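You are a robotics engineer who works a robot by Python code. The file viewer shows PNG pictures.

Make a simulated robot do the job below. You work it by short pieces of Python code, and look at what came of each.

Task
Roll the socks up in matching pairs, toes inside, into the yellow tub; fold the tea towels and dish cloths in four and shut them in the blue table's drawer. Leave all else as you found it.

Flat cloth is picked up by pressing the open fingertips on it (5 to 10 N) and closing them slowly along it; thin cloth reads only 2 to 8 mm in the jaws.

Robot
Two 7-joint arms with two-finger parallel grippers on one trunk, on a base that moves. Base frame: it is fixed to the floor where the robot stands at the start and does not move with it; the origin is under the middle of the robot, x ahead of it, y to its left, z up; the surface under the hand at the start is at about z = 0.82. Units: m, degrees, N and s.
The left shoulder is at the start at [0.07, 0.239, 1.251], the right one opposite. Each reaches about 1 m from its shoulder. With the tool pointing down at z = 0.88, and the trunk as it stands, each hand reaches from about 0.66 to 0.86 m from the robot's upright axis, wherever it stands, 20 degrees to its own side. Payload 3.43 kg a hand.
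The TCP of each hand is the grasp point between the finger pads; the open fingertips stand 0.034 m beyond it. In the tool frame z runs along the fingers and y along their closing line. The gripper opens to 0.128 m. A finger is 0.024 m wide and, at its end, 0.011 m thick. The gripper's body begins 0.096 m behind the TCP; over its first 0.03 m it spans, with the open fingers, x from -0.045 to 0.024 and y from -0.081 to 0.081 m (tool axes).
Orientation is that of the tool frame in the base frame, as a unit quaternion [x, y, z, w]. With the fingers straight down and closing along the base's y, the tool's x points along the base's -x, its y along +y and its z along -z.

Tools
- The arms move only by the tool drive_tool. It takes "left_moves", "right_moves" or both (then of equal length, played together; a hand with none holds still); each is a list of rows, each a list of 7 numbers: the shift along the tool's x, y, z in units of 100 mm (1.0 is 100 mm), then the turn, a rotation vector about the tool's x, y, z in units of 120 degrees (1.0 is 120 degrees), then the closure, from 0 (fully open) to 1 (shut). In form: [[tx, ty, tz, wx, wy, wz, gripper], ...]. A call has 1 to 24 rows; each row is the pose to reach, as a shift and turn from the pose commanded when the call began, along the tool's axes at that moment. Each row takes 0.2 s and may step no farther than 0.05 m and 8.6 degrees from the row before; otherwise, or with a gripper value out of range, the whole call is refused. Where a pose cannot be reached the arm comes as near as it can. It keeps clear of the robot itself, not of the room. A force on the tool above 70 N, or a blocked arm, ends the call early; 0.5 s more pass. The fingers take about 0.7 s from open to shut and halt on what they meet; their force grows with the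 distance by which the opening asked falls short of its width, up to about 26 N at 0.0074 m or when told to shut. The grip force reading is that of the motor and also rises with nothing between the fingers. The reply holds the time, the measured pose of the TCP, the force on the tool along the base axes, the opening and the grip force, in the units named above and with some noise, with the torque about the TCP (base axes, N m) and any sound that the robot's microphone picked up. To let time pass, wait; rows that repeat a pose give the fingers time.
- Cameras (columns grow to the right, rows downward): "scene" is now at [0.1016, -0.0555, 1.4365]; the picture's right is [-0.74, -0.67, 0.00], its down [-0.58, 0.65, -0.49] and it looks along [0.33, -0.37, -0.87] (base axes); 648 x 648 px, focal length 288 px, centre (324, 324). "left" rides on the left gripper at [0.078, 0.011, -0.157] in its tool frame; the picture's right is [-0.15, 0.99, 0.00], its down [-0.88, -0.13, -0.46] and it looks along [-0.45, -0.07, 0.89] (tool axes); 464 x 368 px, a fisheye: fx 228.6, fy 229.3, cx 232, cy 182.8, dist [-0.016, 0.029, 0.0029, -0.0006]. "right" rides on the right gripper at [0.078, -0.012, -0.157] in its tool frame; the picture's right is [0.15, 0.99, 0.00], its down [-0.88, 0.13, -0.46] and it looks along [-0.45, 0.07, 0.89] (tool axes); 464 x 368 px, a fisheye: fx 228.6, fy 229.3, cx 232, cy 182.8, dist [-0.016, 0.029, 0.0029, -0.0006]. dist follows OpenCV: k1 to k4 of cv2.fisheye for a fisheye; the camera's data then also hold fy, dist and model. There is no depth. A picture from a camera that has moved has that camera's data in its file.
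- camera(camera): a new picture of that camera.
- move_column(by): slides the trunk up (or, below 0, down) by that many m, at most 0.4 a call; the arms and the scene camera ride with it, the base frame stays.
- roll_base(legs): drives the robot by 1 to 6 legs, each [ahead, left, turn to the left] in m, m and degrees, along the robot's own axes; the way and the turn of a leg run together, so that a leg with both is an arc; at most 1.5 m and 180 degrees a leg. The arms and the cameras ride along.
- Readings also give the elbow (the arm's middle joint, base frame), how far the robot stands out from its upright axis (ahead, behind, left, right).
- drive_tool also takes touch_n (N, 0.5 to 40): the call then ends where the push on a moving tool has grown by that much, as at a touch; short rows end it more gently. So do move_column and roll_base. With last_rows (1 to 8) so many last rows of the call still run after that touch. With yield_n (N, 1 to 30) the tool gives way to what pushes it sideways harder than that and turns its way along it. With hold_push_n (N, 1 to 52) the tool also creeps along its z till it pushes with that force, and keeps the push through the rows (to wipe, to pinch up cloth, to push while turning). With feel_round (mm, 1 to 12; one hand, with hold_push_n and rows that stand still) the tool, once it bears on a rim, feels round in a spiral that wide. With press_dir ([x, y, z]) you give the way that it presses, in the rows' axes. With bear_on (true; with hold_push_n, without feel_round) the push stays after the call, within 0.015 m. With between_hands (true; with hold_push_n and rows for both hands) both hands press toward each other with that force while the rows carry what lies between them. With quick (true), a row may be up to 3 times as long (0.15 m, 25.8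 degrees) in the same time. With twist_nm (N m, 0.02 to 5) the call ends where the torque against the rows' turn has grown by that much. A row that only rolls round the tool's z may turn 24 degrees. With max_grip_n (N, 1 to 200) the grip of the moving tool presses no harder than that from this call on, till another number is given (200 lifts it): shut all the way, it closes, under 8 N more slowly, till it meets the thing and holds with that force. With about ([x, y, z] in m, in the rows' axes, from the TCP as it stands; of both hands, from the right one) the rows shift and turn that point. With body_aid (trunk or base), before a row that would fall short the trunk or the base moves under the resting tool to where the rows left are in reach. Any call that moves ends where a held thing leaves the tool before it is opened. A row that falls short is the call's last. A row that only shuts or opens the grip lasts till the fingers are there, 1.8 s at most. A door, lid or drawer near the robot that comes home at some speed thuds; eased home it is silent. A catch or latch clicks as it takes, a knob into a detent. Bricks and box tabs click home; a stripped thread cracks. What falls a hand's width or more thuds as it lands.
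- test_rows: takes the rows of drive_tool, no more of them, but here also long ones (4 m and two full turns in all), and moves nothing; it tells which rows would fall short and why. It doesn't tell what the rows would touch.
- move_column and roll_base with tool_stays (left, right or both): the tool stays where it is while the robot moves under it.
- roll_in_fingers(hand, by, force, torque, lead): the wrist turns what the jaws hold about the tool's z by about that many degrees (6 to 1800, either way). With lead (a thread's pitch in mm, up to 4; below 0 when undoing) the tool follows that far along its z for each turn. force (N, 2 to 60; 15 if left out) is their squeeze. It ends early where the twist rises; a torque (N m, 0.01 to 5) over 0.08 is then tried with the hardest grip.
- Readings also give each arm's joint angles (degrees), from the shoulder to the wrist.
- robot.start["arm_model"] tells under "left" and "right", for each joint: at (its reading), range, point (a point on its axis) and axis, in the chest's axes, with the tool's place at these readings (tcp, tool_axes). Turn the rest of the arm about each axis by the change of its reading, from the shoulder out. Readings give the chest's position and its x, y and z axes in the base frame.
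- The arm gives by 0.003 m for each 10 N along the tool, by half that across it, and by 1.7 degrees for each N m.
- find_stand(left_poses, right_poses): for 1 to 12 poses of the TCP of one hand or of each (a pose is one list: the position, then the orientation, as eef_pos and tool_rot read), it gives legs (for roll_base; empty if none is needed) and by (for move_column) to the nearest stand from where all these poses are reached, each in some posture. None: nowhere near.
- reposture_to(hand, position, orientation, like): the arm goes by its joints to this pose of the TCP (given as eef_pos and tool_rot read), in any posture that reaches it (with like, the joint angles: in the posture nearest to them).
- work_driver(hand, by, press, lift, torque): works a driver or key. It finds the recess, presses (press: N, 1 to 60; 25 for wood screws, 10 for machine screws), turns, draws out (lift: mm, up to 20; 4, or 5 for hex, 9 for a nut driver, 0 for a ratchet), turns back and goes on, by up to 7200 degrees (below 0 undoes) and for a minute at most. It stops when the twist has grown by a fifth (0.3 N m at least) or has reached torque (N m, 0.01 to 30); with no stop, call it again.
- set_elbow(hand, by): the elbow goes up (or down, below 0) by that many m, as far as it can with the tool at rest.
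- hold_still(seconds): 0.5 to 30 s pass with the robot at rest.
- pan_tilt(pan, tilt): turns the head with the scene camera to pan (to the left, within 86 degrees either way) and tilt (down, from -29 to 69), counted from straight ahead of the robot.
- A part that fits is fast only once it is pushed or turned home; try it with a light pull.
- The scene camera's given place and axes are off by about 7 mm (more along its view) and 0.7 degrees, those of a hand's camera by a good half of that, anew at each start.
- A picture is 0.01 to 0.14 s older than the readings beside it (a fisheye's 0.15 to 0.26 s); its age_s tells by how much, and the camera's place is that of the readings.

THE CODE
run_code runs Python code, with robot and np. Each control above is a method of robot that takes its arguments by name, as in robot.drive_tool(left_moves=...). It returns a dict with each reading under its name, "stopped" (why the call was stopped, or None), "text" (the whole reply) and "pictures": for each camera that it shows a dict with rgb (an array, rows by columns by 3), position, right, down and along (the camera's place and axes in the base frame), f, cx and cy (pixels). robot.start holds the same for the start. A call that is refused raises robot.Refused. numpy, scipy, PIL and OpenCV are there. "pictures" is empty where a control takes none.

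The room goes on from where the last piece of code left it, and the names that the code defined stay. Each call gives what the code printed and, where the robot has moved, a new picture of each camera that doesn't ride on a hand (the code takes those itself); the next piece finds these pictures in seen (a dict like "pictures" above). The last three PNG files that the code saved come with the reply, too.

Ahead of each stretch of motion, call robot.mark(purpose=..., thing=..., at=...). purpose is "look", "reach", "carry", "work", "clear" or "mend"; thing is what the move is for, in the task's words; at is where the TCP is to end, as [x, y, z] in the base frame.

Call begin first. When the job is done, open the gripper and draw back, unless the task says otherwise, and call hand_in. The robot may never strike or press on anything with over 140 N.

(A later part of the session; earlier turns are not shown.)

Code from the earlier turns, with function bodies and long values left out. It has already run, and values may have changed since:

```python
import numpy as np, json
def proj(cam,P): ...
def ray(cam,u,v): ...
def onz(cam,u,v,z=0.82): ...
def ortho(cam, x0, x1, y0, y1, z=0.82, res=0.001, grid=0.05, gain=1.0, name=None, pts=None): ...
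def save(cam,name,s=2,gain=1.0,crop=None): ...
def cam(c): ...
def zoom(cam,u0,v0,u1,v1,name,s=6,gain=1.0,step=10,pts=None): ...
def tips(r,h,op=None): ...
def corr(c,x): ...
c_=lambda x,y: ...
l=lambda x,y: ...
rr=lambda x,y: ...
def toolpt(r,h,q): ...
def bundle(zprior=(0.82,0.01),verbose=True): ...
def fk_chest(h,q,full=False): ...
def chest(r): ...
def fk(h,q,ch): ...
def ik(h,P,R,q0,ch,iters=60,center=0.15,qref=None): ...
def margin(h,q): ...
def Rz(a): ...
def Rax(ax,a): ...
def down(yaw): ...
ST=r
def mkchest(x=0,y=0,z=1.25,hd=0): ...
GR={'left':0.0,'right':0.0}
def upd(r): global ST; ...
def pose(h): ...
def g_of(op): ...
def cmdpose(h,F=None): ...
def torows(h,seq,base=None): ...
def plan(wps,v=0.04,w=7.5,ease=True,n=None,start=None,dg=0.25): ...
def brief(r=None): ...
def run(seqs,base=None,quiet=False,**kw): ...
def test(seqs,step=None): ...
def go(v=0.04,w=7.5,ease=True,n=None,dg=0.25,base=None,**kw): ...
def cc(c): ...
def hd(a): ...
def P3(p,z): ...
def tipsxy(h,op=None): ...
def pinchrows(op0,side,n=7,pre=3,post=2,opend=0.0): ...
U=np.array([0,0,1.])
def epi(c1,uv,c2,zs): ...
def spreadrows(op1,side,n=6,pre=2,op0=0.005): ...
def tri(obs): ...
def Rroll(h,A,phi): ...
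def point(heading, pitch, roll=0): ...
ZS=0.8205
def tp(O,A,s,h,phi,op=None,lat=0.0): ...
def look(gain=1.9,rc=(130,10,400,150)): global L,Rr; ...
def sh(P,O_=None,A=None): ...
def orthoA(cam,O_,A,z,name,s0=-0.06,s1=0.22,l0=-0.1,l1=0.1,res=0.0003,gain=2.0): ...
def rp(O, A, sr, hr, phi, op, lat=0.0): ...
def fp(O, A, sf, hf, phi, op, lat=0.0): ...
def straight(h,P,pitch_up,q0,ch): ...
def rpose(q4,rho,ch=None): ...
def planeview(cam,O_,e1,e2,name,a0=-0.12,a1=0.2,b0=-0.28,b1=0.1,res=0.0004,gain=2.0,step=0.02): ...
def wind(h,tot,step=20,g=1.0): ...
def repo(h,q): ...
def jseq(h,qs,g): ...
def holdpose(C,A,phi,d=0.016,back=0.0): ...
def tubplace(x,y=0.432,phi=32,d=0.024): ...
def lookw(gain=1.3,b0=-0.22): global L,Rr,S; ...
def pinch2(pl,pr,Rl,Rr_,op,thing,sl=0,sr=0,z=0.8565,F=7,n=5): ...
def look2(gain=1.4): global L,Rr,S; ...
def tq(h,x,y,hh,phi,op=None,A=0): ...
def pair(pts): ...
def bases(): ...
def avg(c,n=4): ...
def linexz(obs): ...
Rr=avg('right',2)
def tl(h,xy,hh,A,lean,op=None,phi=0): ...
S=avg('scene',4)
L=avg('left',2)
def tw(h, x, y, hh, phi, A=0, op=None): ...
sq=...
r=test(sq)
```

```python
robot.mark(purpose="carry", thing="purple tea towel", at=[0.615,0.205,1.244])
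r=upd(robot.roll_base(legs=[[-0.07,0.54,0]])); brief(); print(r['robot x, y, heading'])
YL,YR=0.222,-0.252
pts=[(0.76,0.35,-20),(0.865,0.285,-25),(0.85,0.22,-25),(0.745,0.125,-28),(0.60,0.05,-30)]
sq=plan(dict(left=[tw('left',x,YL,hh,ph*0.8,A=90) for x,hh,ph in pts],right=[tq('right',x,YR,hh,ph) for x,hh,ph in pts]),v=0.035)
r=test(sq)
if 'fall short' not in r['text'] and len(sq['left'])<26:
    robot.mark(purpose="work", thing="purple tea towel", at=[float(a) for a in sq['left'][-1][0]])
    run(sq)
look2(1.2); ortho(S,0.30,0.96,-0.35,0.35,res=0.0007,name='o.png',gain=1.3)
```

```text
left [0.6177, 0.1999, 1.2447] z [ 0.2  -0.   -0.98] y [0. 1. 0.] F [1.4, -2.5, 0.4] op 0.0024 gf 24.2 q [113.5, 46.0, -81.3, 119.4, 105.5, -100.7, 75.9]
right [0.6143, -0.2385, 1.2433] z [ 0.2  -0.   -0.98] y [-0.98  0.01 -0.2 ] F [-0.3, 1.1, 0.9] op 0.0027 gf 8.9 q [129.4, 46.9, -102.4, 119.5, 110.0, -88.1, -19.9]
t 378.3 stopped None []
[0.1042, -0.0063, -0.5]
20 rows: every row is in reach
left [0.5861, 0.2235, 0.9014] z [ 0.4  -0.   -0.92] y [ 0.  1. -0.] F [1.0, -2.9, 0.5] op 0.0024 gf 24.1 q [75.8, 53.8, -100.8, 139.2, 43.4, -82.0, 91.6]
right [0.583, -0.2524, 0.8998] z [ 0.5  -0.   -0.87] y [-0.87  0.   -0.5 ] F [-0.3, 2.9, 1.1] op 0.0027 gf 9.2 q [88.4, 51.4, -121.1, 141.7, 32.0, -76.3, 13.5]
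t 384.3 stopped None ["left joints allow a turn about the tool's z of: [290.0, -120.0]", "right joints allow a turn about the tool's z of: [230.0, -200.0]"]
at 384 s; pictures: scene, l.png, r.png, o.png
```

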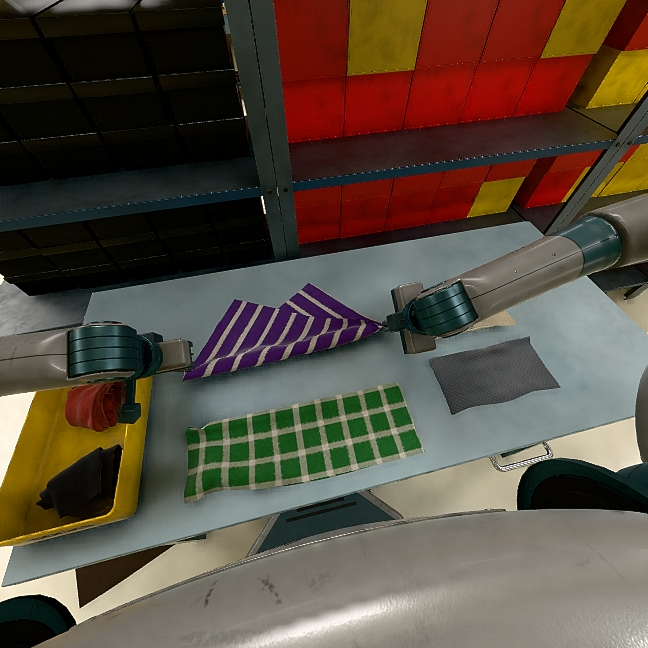

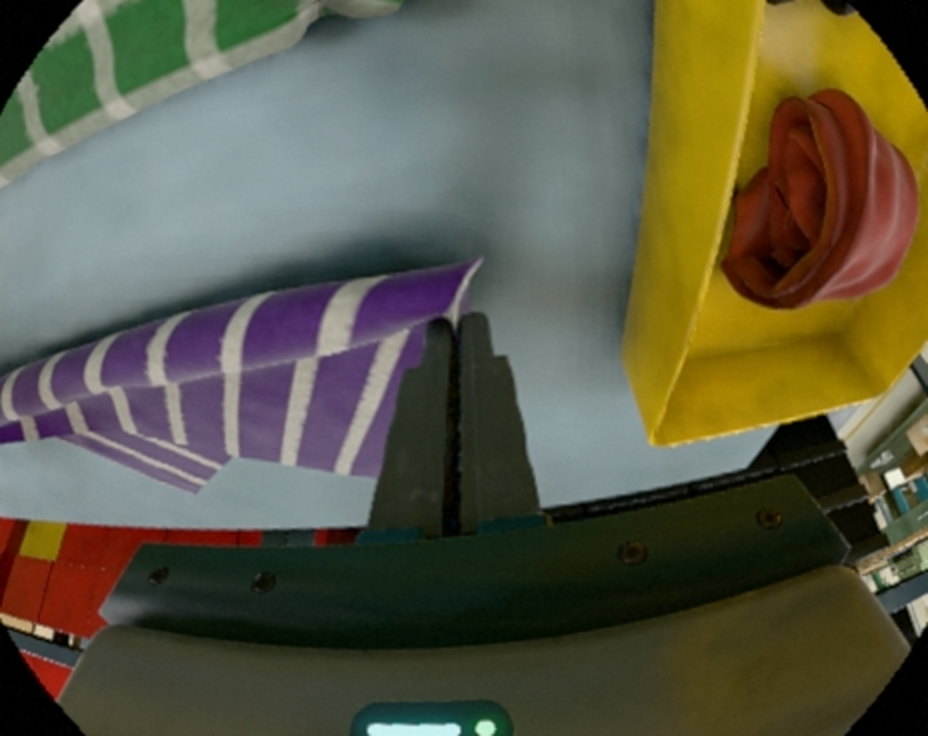

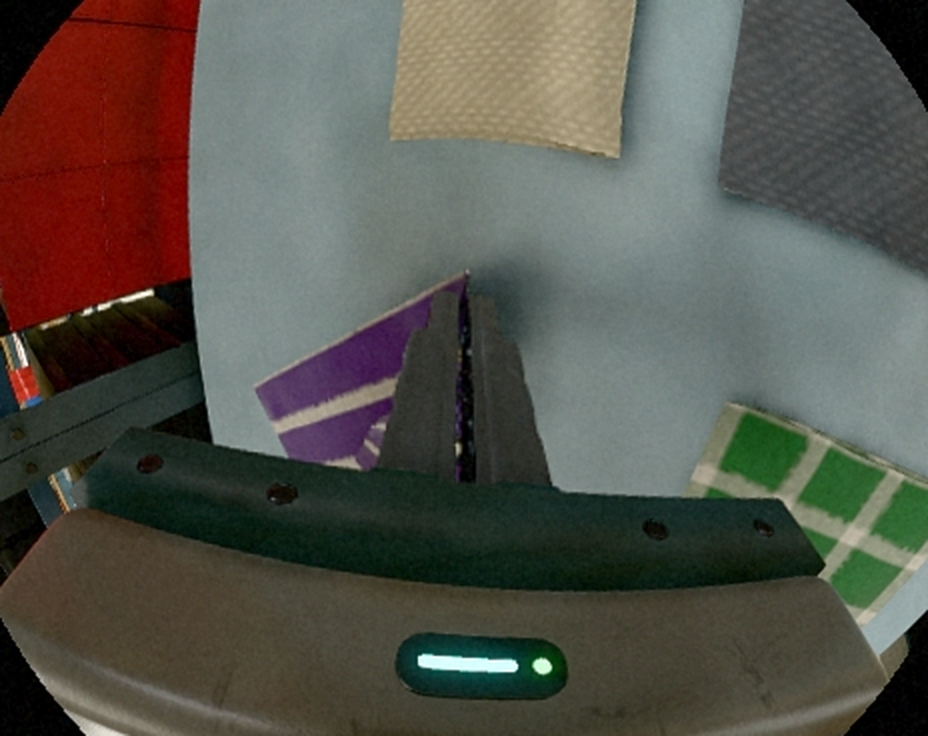

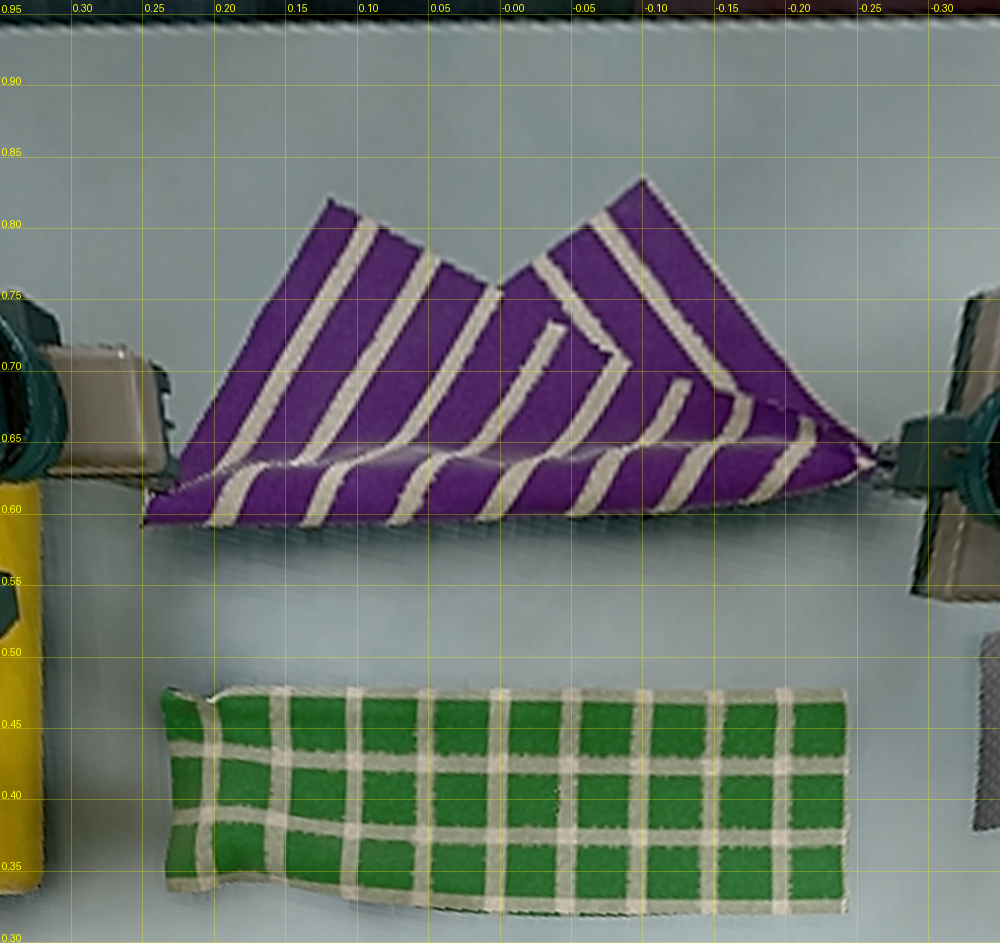

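```python
pq=np.array([0.787,0.119])
sq=plan(dict(left=[tw('left',0.597,0.226,0.058,-24,A=90,op=0.025),tw('left',0.60,0.235,0.115,-20,A=78,op=0.04),tw('left',0.72,0.17,0.115,-8,A=12,op=0.04),tq('left',pq[0],pq[1],0.05,0,0.04,A=-29)]),v=0.035,w=7.8,dg=0.12)
r=test(sq)
if 'fall short' not in r['text'] and len(sq['left'])<25:
    robot.mark(purpose="reach", thing="purple tea towel", at=list(P3(pq,0.8565)))
    run(sq); look2(1.2); ortho(S,0.30,0.96,-0.35,0.35,res=0.0007,name='o.png',gain=1.3,pts=[pq])
    ortho(L,0.70,0.88,0.02,0.22,res=0.00025,grid=0.02,name='o2.png',gain=1.3,pts=[pq])
```

```text
19 rows: every row is in reach
left [0.7863, 0.1189, 0.9059] z [ 0.  0. -1.] y [ 0.88 -0.48  0.  ] F [0.1, -0.9, -0.2] op 0.0396 gf 0.0 q [87.3, 24.6, -103.0, 81.5, 89.2, -75.7, -60.9]
right [0.5829, -0.2529, 0.8997] z [ 0.5   0.   -0.87] y [-0.87  0.   -0.5 ] F [-0.5, 2.2, 1.5] op 0.0027 gf 9.3 q [87.9, 51.4, -121.1, 141.7, 31.5, -76.4, 13.5]
t 388.7 stopped None ["left joints allow a turn about the tool's z of: [110.0, -230.0]"]
at 389 s; pictures: scene, r.png, o.png, o2.png
```

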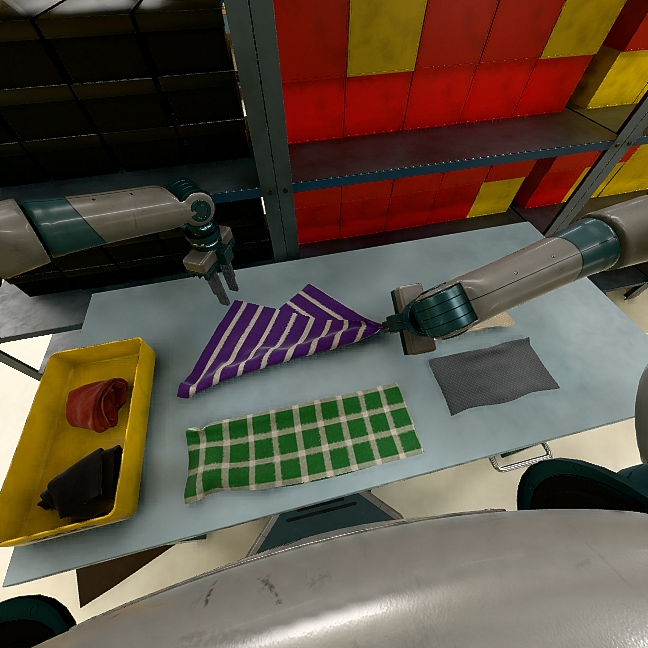

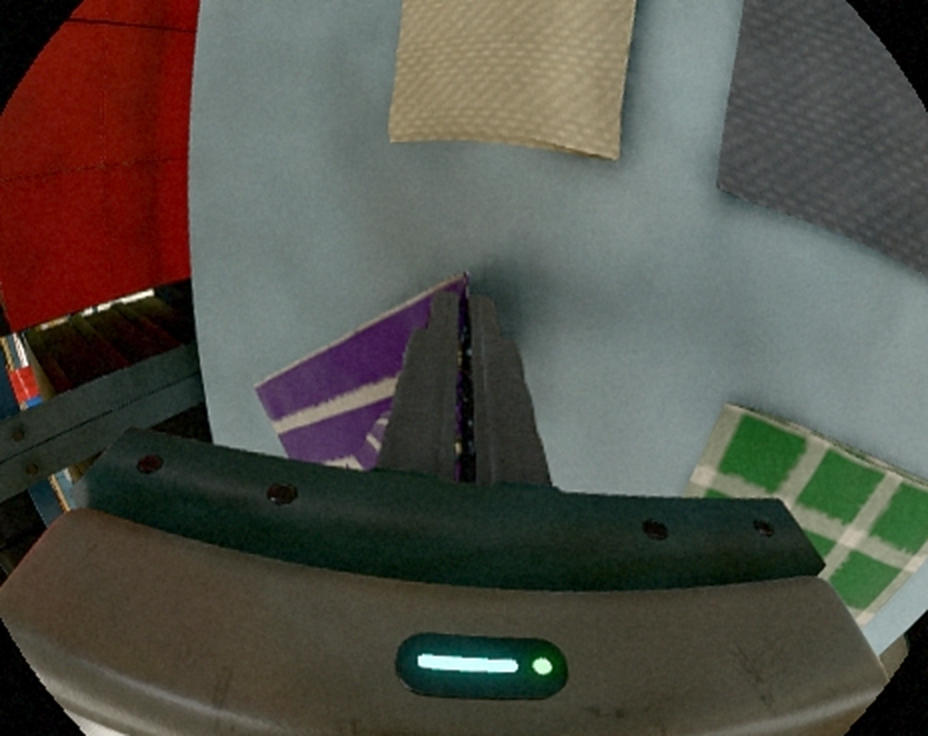

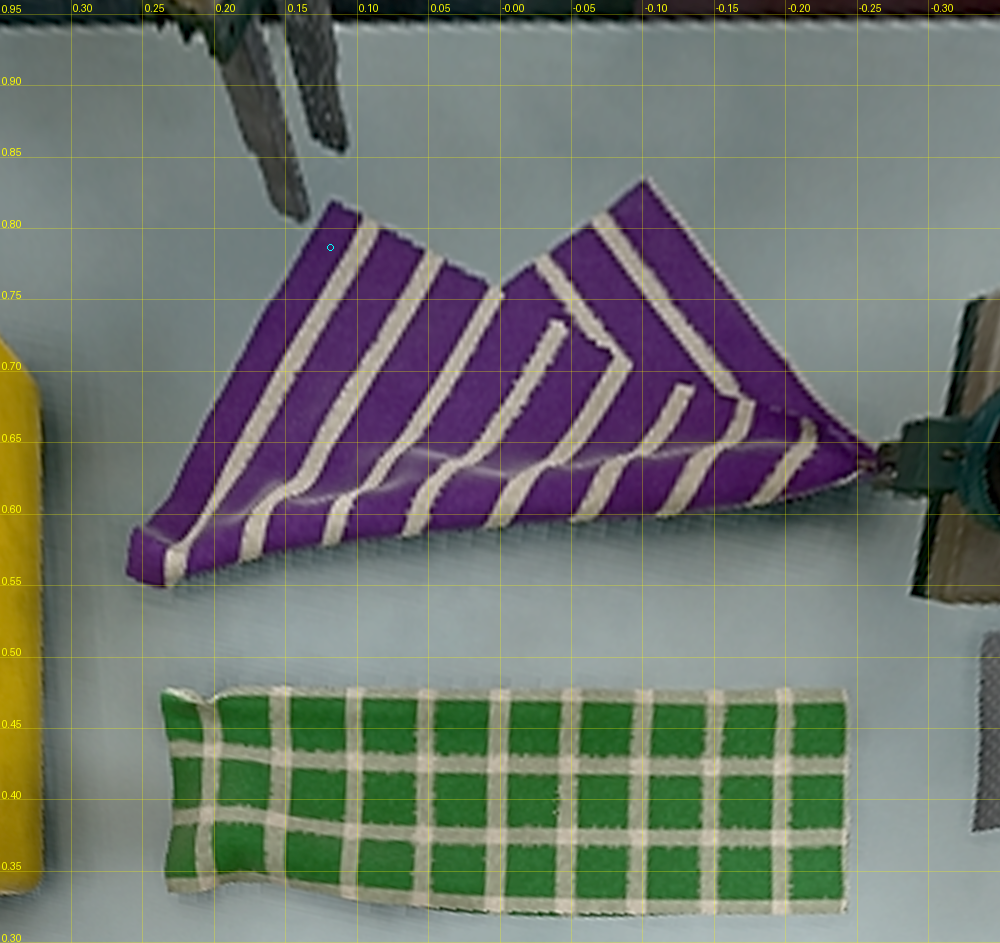

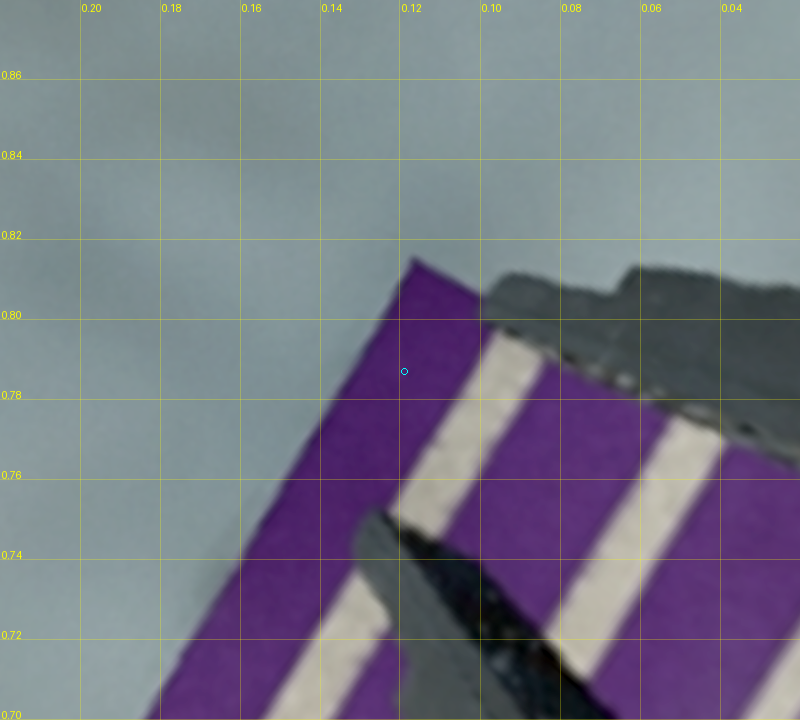

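```python
pq=np.array([0.784,0.116])
r=pinch2(pq,None,Rroll('left',-29.5,0),None,0.04,"purple tea towel")
if ST['left_opening']<0.004 and ST['left_grasp_force']>5:
    sq=plan(dict(left=[tq('left',0.78,0.122,0.07,-3,A=-25),tq('left',0.755,0.17,0.25,-10,A=-10),tq('left',0.72,0.205,0.36,-15)],
                 right=[tq('right',0.62,-0.252,0.10,-27),tq('right',0.68,-0.24,0.26,-20),tq('right',0.72,-0.225,0.36,-15)]),v=0.035)
    r=test(sq)
    if 'fall short' not in r['text'] and len(sq['left'])<20:
        robot.mark(purpose="work", thing="purple tea towel", at=[float(a) for a in sq['left'][-1][0]])
        run(sq,base={'left':cmdpose('left',[0,0,6])})
look2(1.2); save(S,'s.png')
```

```text
left [0.7853, 0.1158, 0.8558] z [-0. -0. -1.] y [ 0.87 -0.49 -0.  ] F [-1.6, -0.8, 7.3] op 0.0024 gf 26.1 q [82.6, 23.4, -103.2, 78.4, 86.3, -72.7, -62.6]
right [0.5832, -0.253, 0.9001] z [ 0.5   0.   -0.87] y [-0.87  0.   -0.5 ] F [-0.2, 2.3, 1.7] op 0.0027 gf 8.9 q [87.9, 51.4, -121.0, 141.5, 31.6, -76.3, 13.5]
t 393.3 stopped None ['left_mean force: [-0.64, -0.6, 6.5]', 'right_mean force: [-0.22, 2.04, 1.75]', "left joints allow a turn about the tool's z of: [100.0, -230.0]"]
12 rows: every row is in reach
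left [0.7094, 0.2061, 1.2121] z [ 0.26 -0.   -0.97] y [ 0.97 -0.01  0.26] F [0.3, -3.2, 0.1] op 0.0024 gf 25.9 q [113.9, 43.5, -92.2, 108.9, 96.9, -91.5, -24.5]
right [0.7108, -0.2224, 1.2135] z [ 0.26 -0.01 -0.96] y [-0.96 -0.01 -0.26] F [-0.3, 0.6, 0.8] op 0.0027 gf 9.2 q [122.0, 41.2, -103.7, 107.9, 100.8, -83.9, -26.2]
t 396.3 stopped None ["left joints allow a turn about the tool's z of: [140.0, -200.0]", "right joints allow a turn about the tool's z of: [200.0, -140.0]"]
at 399 s; pictures: scene, l.png, r.png, s.png
```

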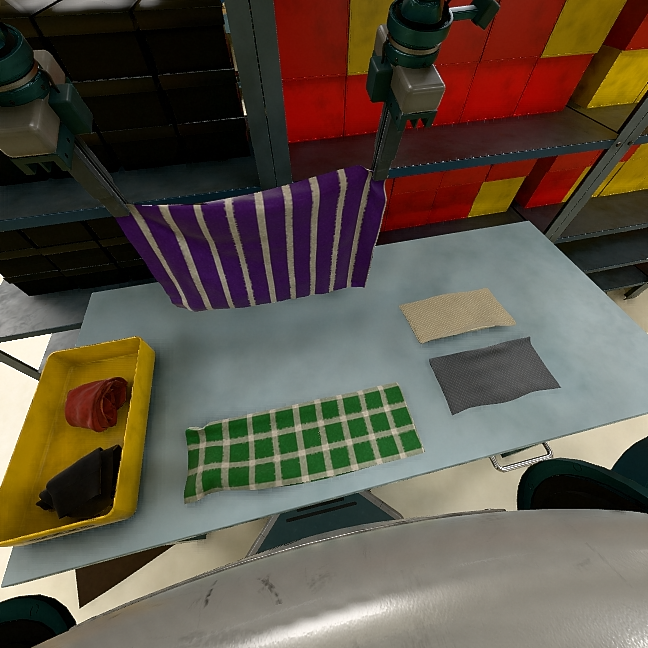

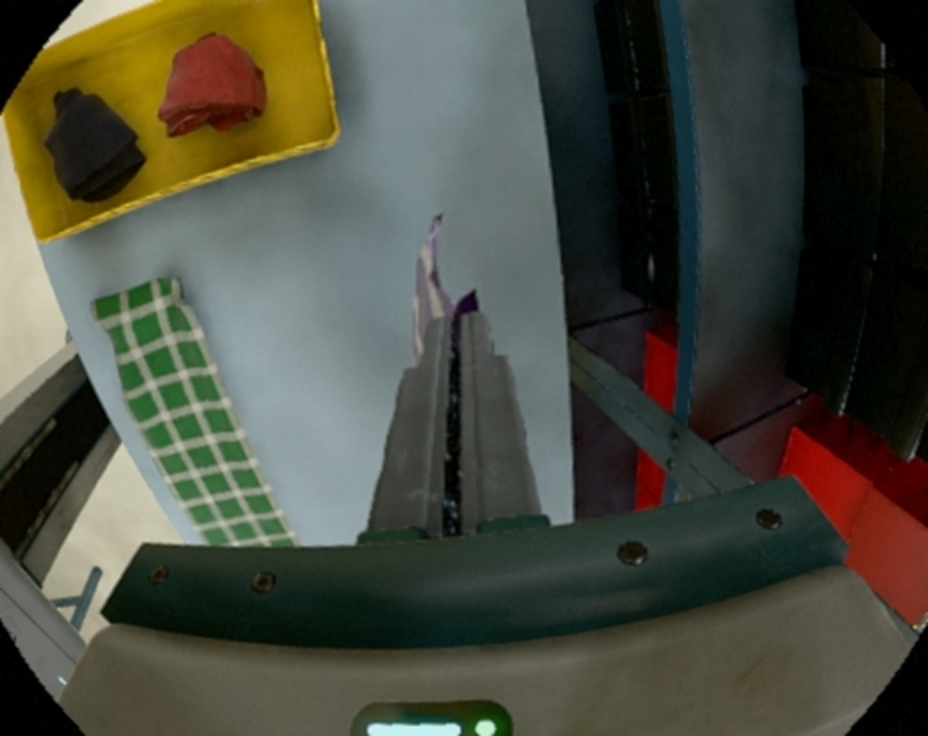

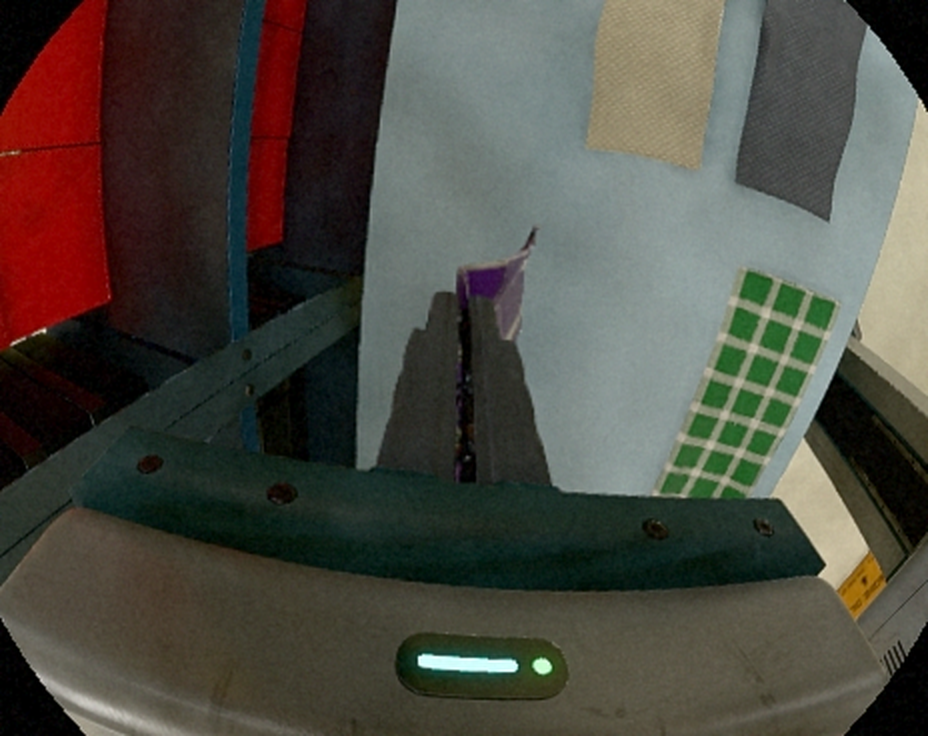

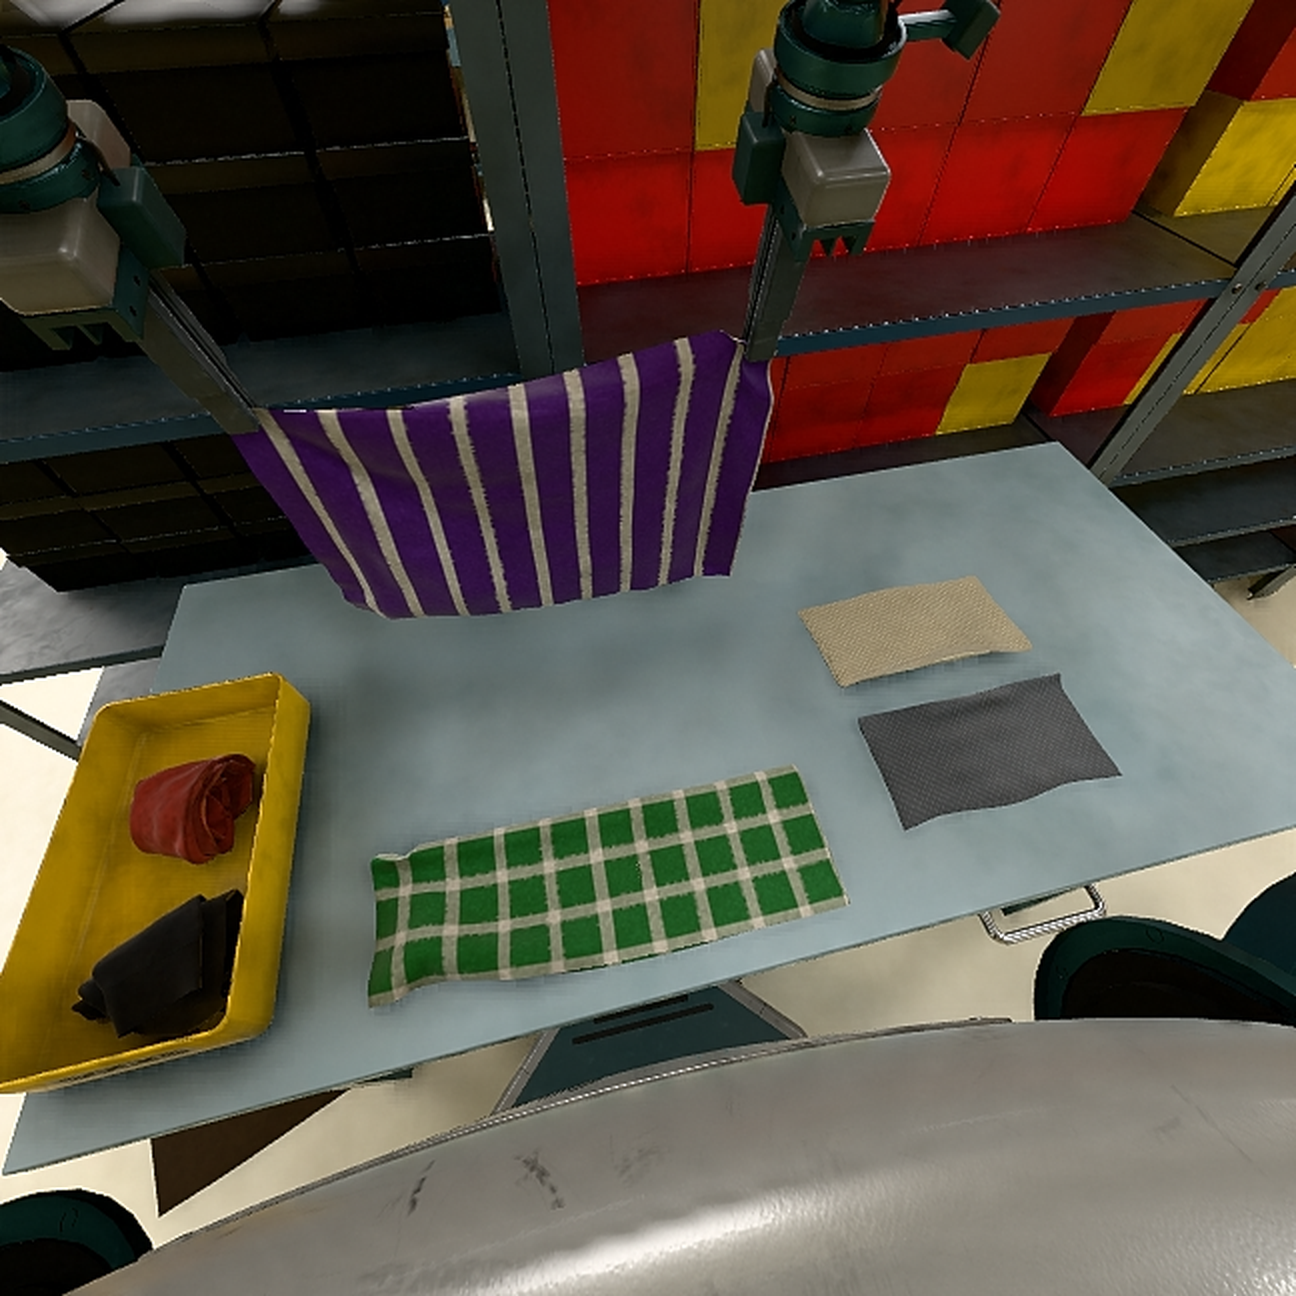

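```python
YL,YR=0.208,-0.227
pts=[(0.63,0.325,-8,None),(0.55,0.29,-3,None),(0.55,0.24,0,None),(0.61,0.175,3,None),(0.72,0.088,6,None),(0.81,0.025,3,None),(0.862,0.005,0,None)]
sq=plan(pair(pts),v=0.032)
r=test(sq)
if 'fall short' not in r['text'] and len(sq['left'])<30:
    robot.mark(purpose="work", thing="purple tea towel", at=[float(a) for a in sq['left'][-1][0]])
    r=run(sq)
    if not r['stopped']:
        robot.mark(purpose="clear", thing="purple tea towel", at=[0.88,YL,0.856])
        r=upd(robot.drive_tool(left_moves=spreadrows(0.04,1,n=5,pre=1),right_moves=spreadrows(0.04,-1,n=5,pre=1))); GR['left']=GR['right']=g_of(0.04); brief()
        robot.mark(purpose="reach", thing="purple tea towel", at=[0.75,YL,0.8565])
        YL,YR=0.21,-0.227
        run(plan(pair([(0.878,0.04,0,None),(0.84,0.075,0,None),(0.75,0.06,0,None)]),v=0.035))
    look2(1.2); ortho(S,0.45,0.96,-0.35,0.35,res=0.0007,name='o.png',gain=1.3)
    ortho(L,0.57,0.93,0.08,0.30,res=0.0004,grid=0.02,name='o1.png',gain=1.2)
    ortho(Rr,0.57,0.93,-0.31,-0.09,res=0.0004,grid=0.02,name='o2.png',gain=1.3)
```

```text
21 rows: every row is in reach
left [0.8618, 0.2083, 0.8605] z [ 0.   -0.01 -1.  ] y [1. 0. 0.] F [-0.5, -2.0, 2.6] op 0.0027 gf 26.0 q [82.6, 24.4, -101.9, 59.8, 91.6, -73.3, -53.6]
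right [0.8602, -0.2259, 0.8586] z [-0.    0.01 -1.  ] y [-1. -0.  0.] F [-0.7, 0.9, 0.5] op 0.0027 gf 8.9 q [86.1, 21.8, -110.9, 58.3, 99.4, -68.9, -55.3]
t 405.2 stopped None ["left joints allow a turn about the tool's z of: [110.0, -220.0]", "right joints allow a turn about the tool's z of: [230.0, -110.0]"]
left [0.8801, 0.2087, 0.8589] z [ 0. -0. -1.] y [1. 0. 0.] F [-0.4, -0.9, 0.2] op 0.0396 gf 0.1 q [81.9, 21.8, -101.0, 53.4, 92.1, -73.8, -57.3]
right [0.8782, -0.2264, 0.8582] z [-0.    0.01 -1.  ] y [-1. -0. -0.] F [-0.6, 0.3, 1.5] op 0.0393 gf 0.1 q [85.1, 19.5, -109.7, 52.1, 100.0, -69.9, -59.1]
t 406.8 stopped None ["left joints allow a turn about the tool's z of: [110.0, -230.0]", "right joints allow a turn about the tool's z of: [240.0, -110.0]"]
left [0.7503, 0.2095, 0.9153] z [-0.  0. -1.] y [ 1.  0. -0.] F [0.4, -1.0, 0.7] op 0.0396 gf 0.0 q [88.6, 37.4, -103.2, 93.0, 88.0, -76.0, -33.6]
right [0.7505, -0.2262, 0.9148] z [-0. -0. -1.] y [-1.    0.01  0.  ] F [-0.2, -0.1, 1.2] op 0.0393 gf 0.0 q [95.4, 34.1, -114.3, 92.0, 93.7, -68.7, -33.9]
t 408.8 stopped None ["left joints allow a turn about the tool's z of: [130.0, -200.0]", "right joints allow a turn about the tool's z of: [210.0, -130.0]"]
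at 409 s; pictures: scene, o.png, o1.png, o2.png
```

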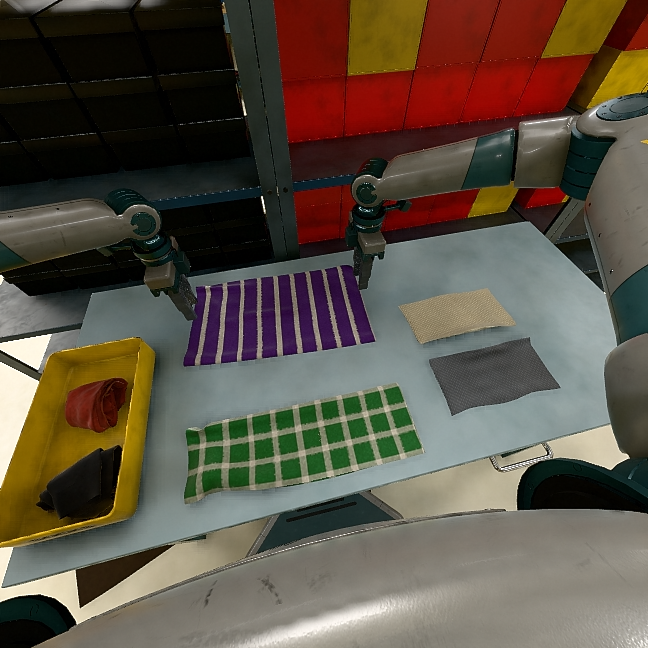

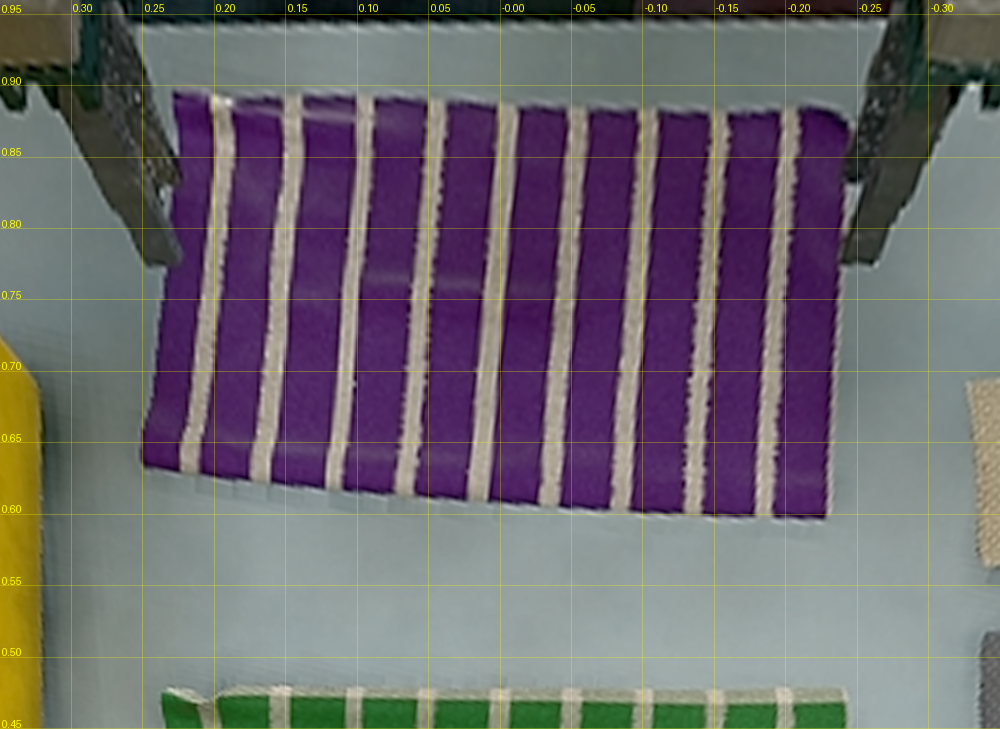

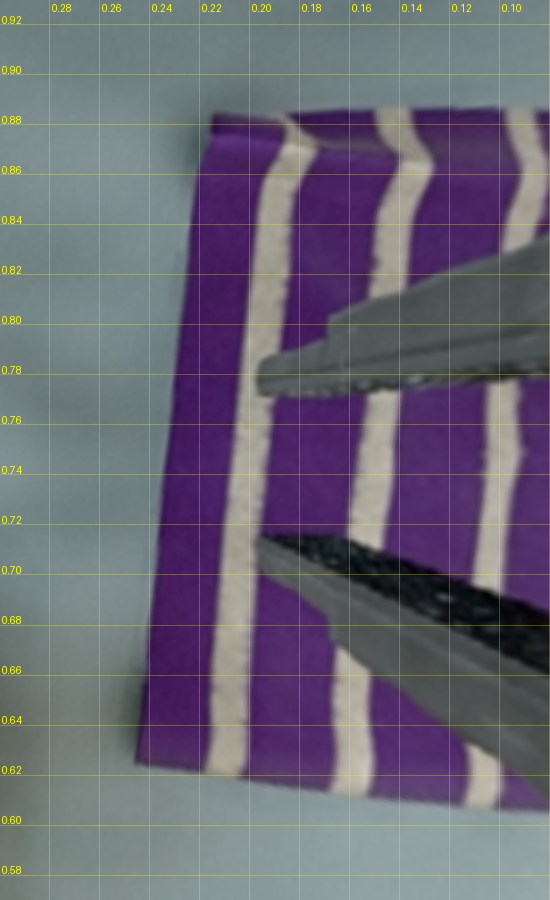

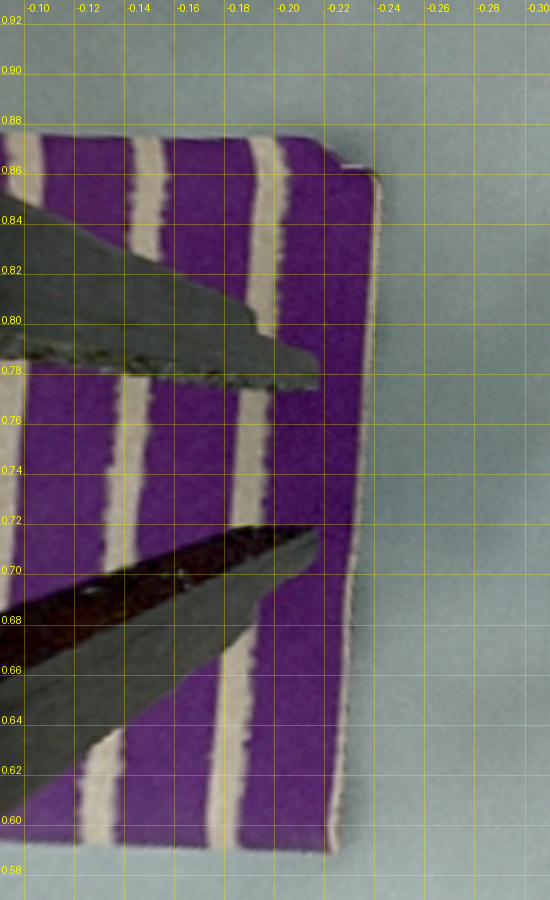

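```python
L=avg('left',3); Rr=avg('right',3); S=avg('scene',3)
zoom(S,175,255,385,375,'z.png',s=6,gain=1.7,step=0)
zoom(L,100,110,360,270,'z1.png',s=5,gain=1.5,step=0)
zoom(Rr,100,95,370,250,'z2.png',s=5,gain=1.7,step=0)
```

```text
at 409 s; pictures: z.png, z1.png, z2.png
```

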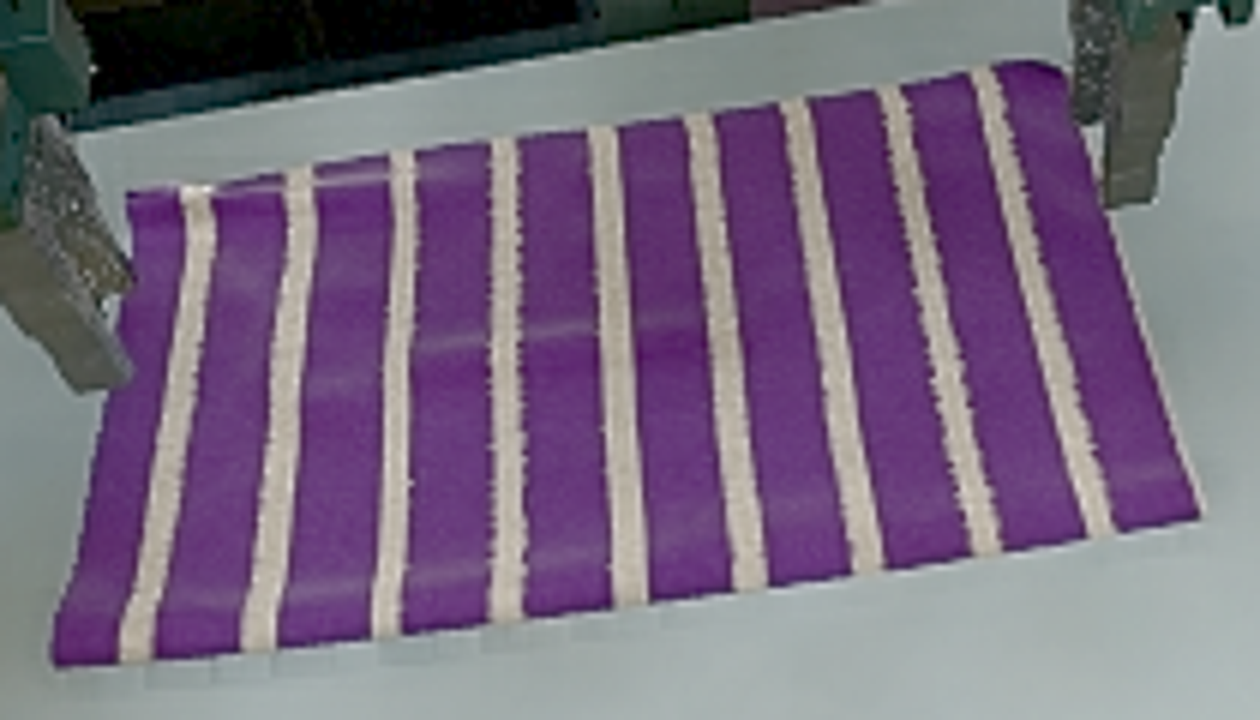

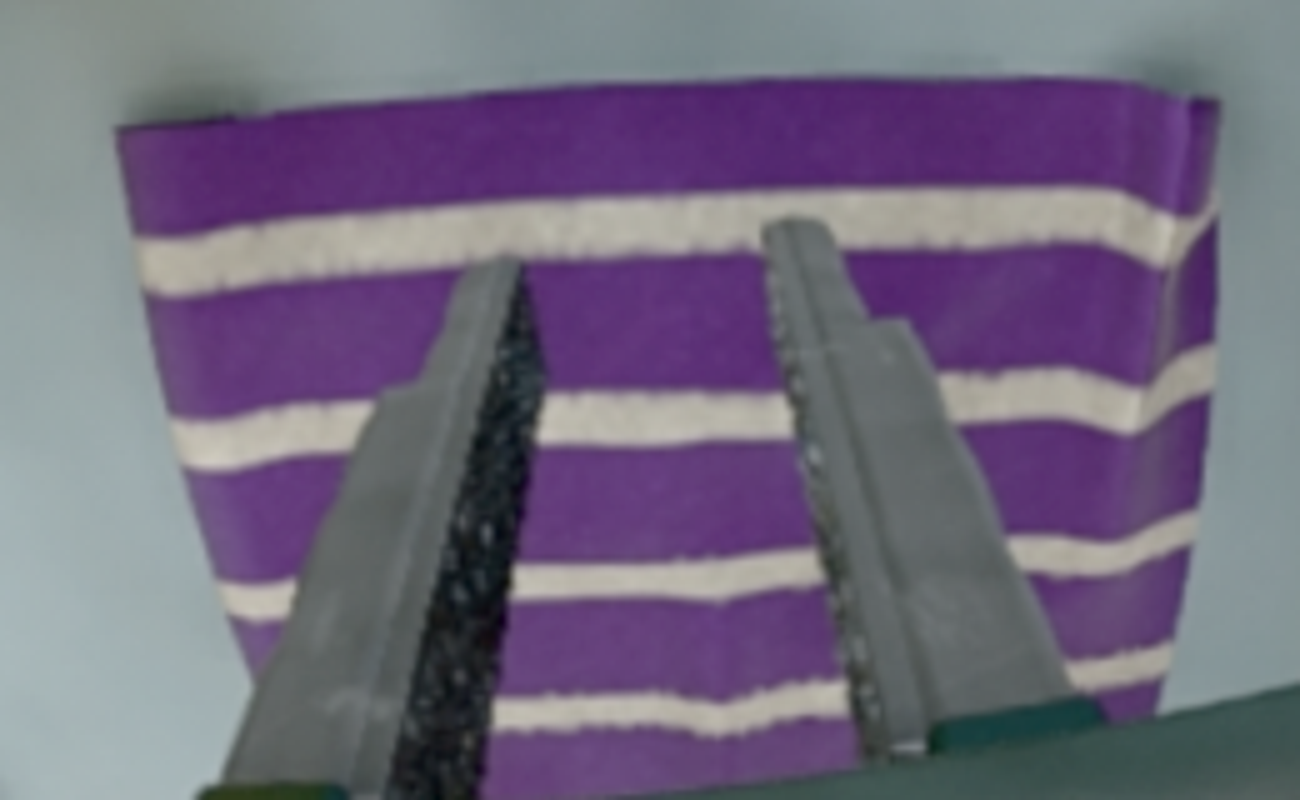

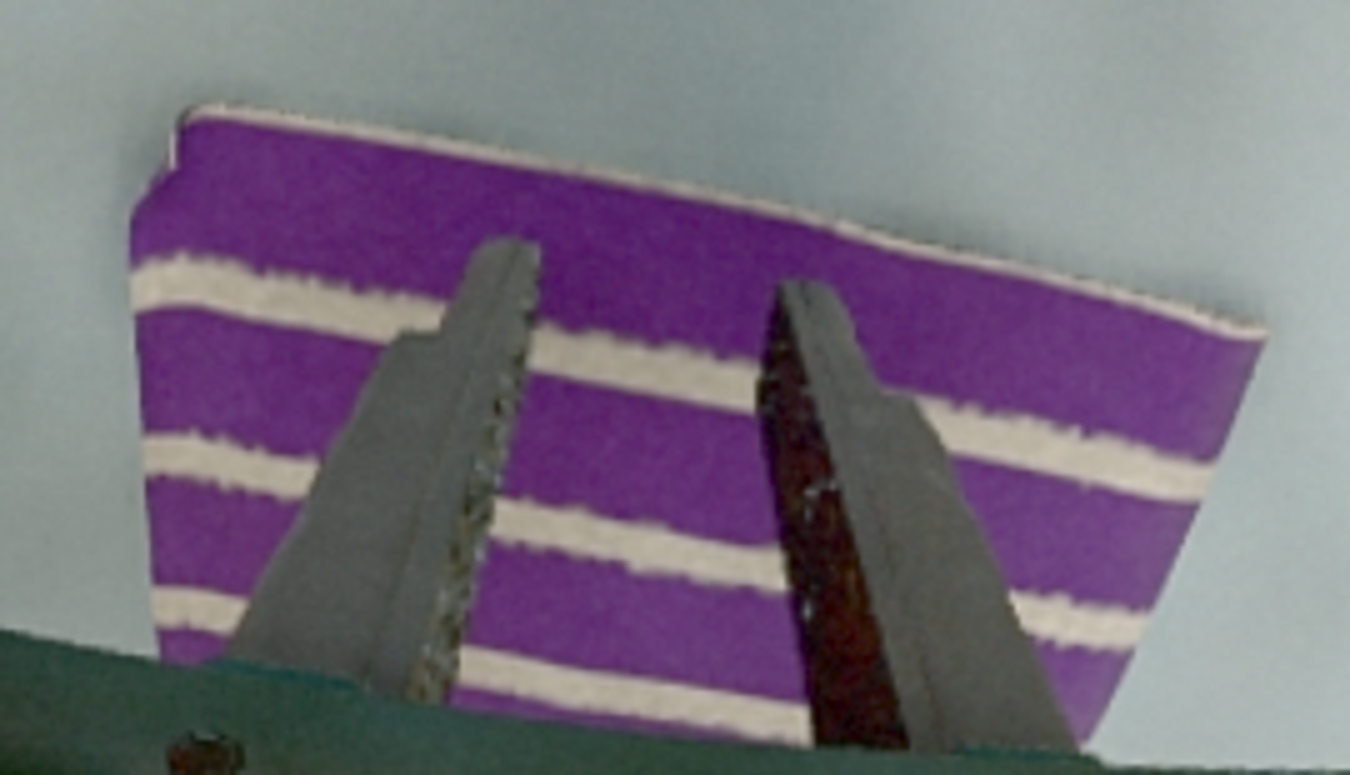

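```python
r=pinch2([0.7415,0.217],[0.7235,-0.216],Rroll('left',-4,0),Rroll('right',-4,0),0.04,"purple tea towel")
if 0.0015<ST['left_opening']<0.008 and 0.0015<ST['right_opening']<0.008:
    sq=plan(dict(left=[tq('left',0.742,0.217,0.03,0,A=-4),tq('left',0.74,0.216,0.11,0,A=-2),tq('left',0.735,0.213,0.19,0)],
                 right=[tq('right',0.725,-0.216,0.03,0,A=-4),tq('right',0.73,-0.218,0.11,0,A=-2),tq('right',0.735,-0.222,0.19,0)]),v=0.03)
    robot.mark(purpose="work", thing="purple tea towel", at=[float(a) for a in sq['left'][-1][0]])
    run(sq,base={h:cmdpose(h,[0,0,6]) for h in ('left','right')})
look2(1.2)
planeview(S,np.array([0.735,0,1.0105]),np.array([0,-1.,0]),U,'p.png',a0=-0.26,a1=0.26,b0=-0.2,b1=0.05,res=0.0005,gain=1.5,step=0.04)
zoom(L,185,85,290,200,'z1.png',s=7,gain=1.4,step=10); zoom(Rr,185,85,290,200,'z2.png',s=7,gain=1.6,step=10)
```

```text
left [0.7417, 0.2169, 0.8558] z [ 0. -0. -1.] y [ 1.   -0.07  0.  ] F [1.9, -2.0, 6.6] op 0.0 gf 13.1 q [83.0, 37.6, -104.0, 91.7, 83.4, -71.9, -37.5]
right [0.7231, -0.2154, 0.8552] z [-0. -0. -1.] y [-1.    0.07 -0.  ] F [-0.9, 0.2, 7.8] op 0.0024 gf 25.5 q [89.9, 33.8, -115.3, 94.6, 87.5, -64.7, -25.1]
t 418.4 stopped None ['left_mean force: [1.27, -1.61, 6.8]', 'right_mean force: [-0.79, 0.02, 6.51]', "left joints allow a turn about the tool's z of: [130.0, -210.0]", "right joints allow a turn about the tool's z of: [200.0, -140.0]"]
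at 418 s; pictures: scene, p.png, z1.png, z2.png
```

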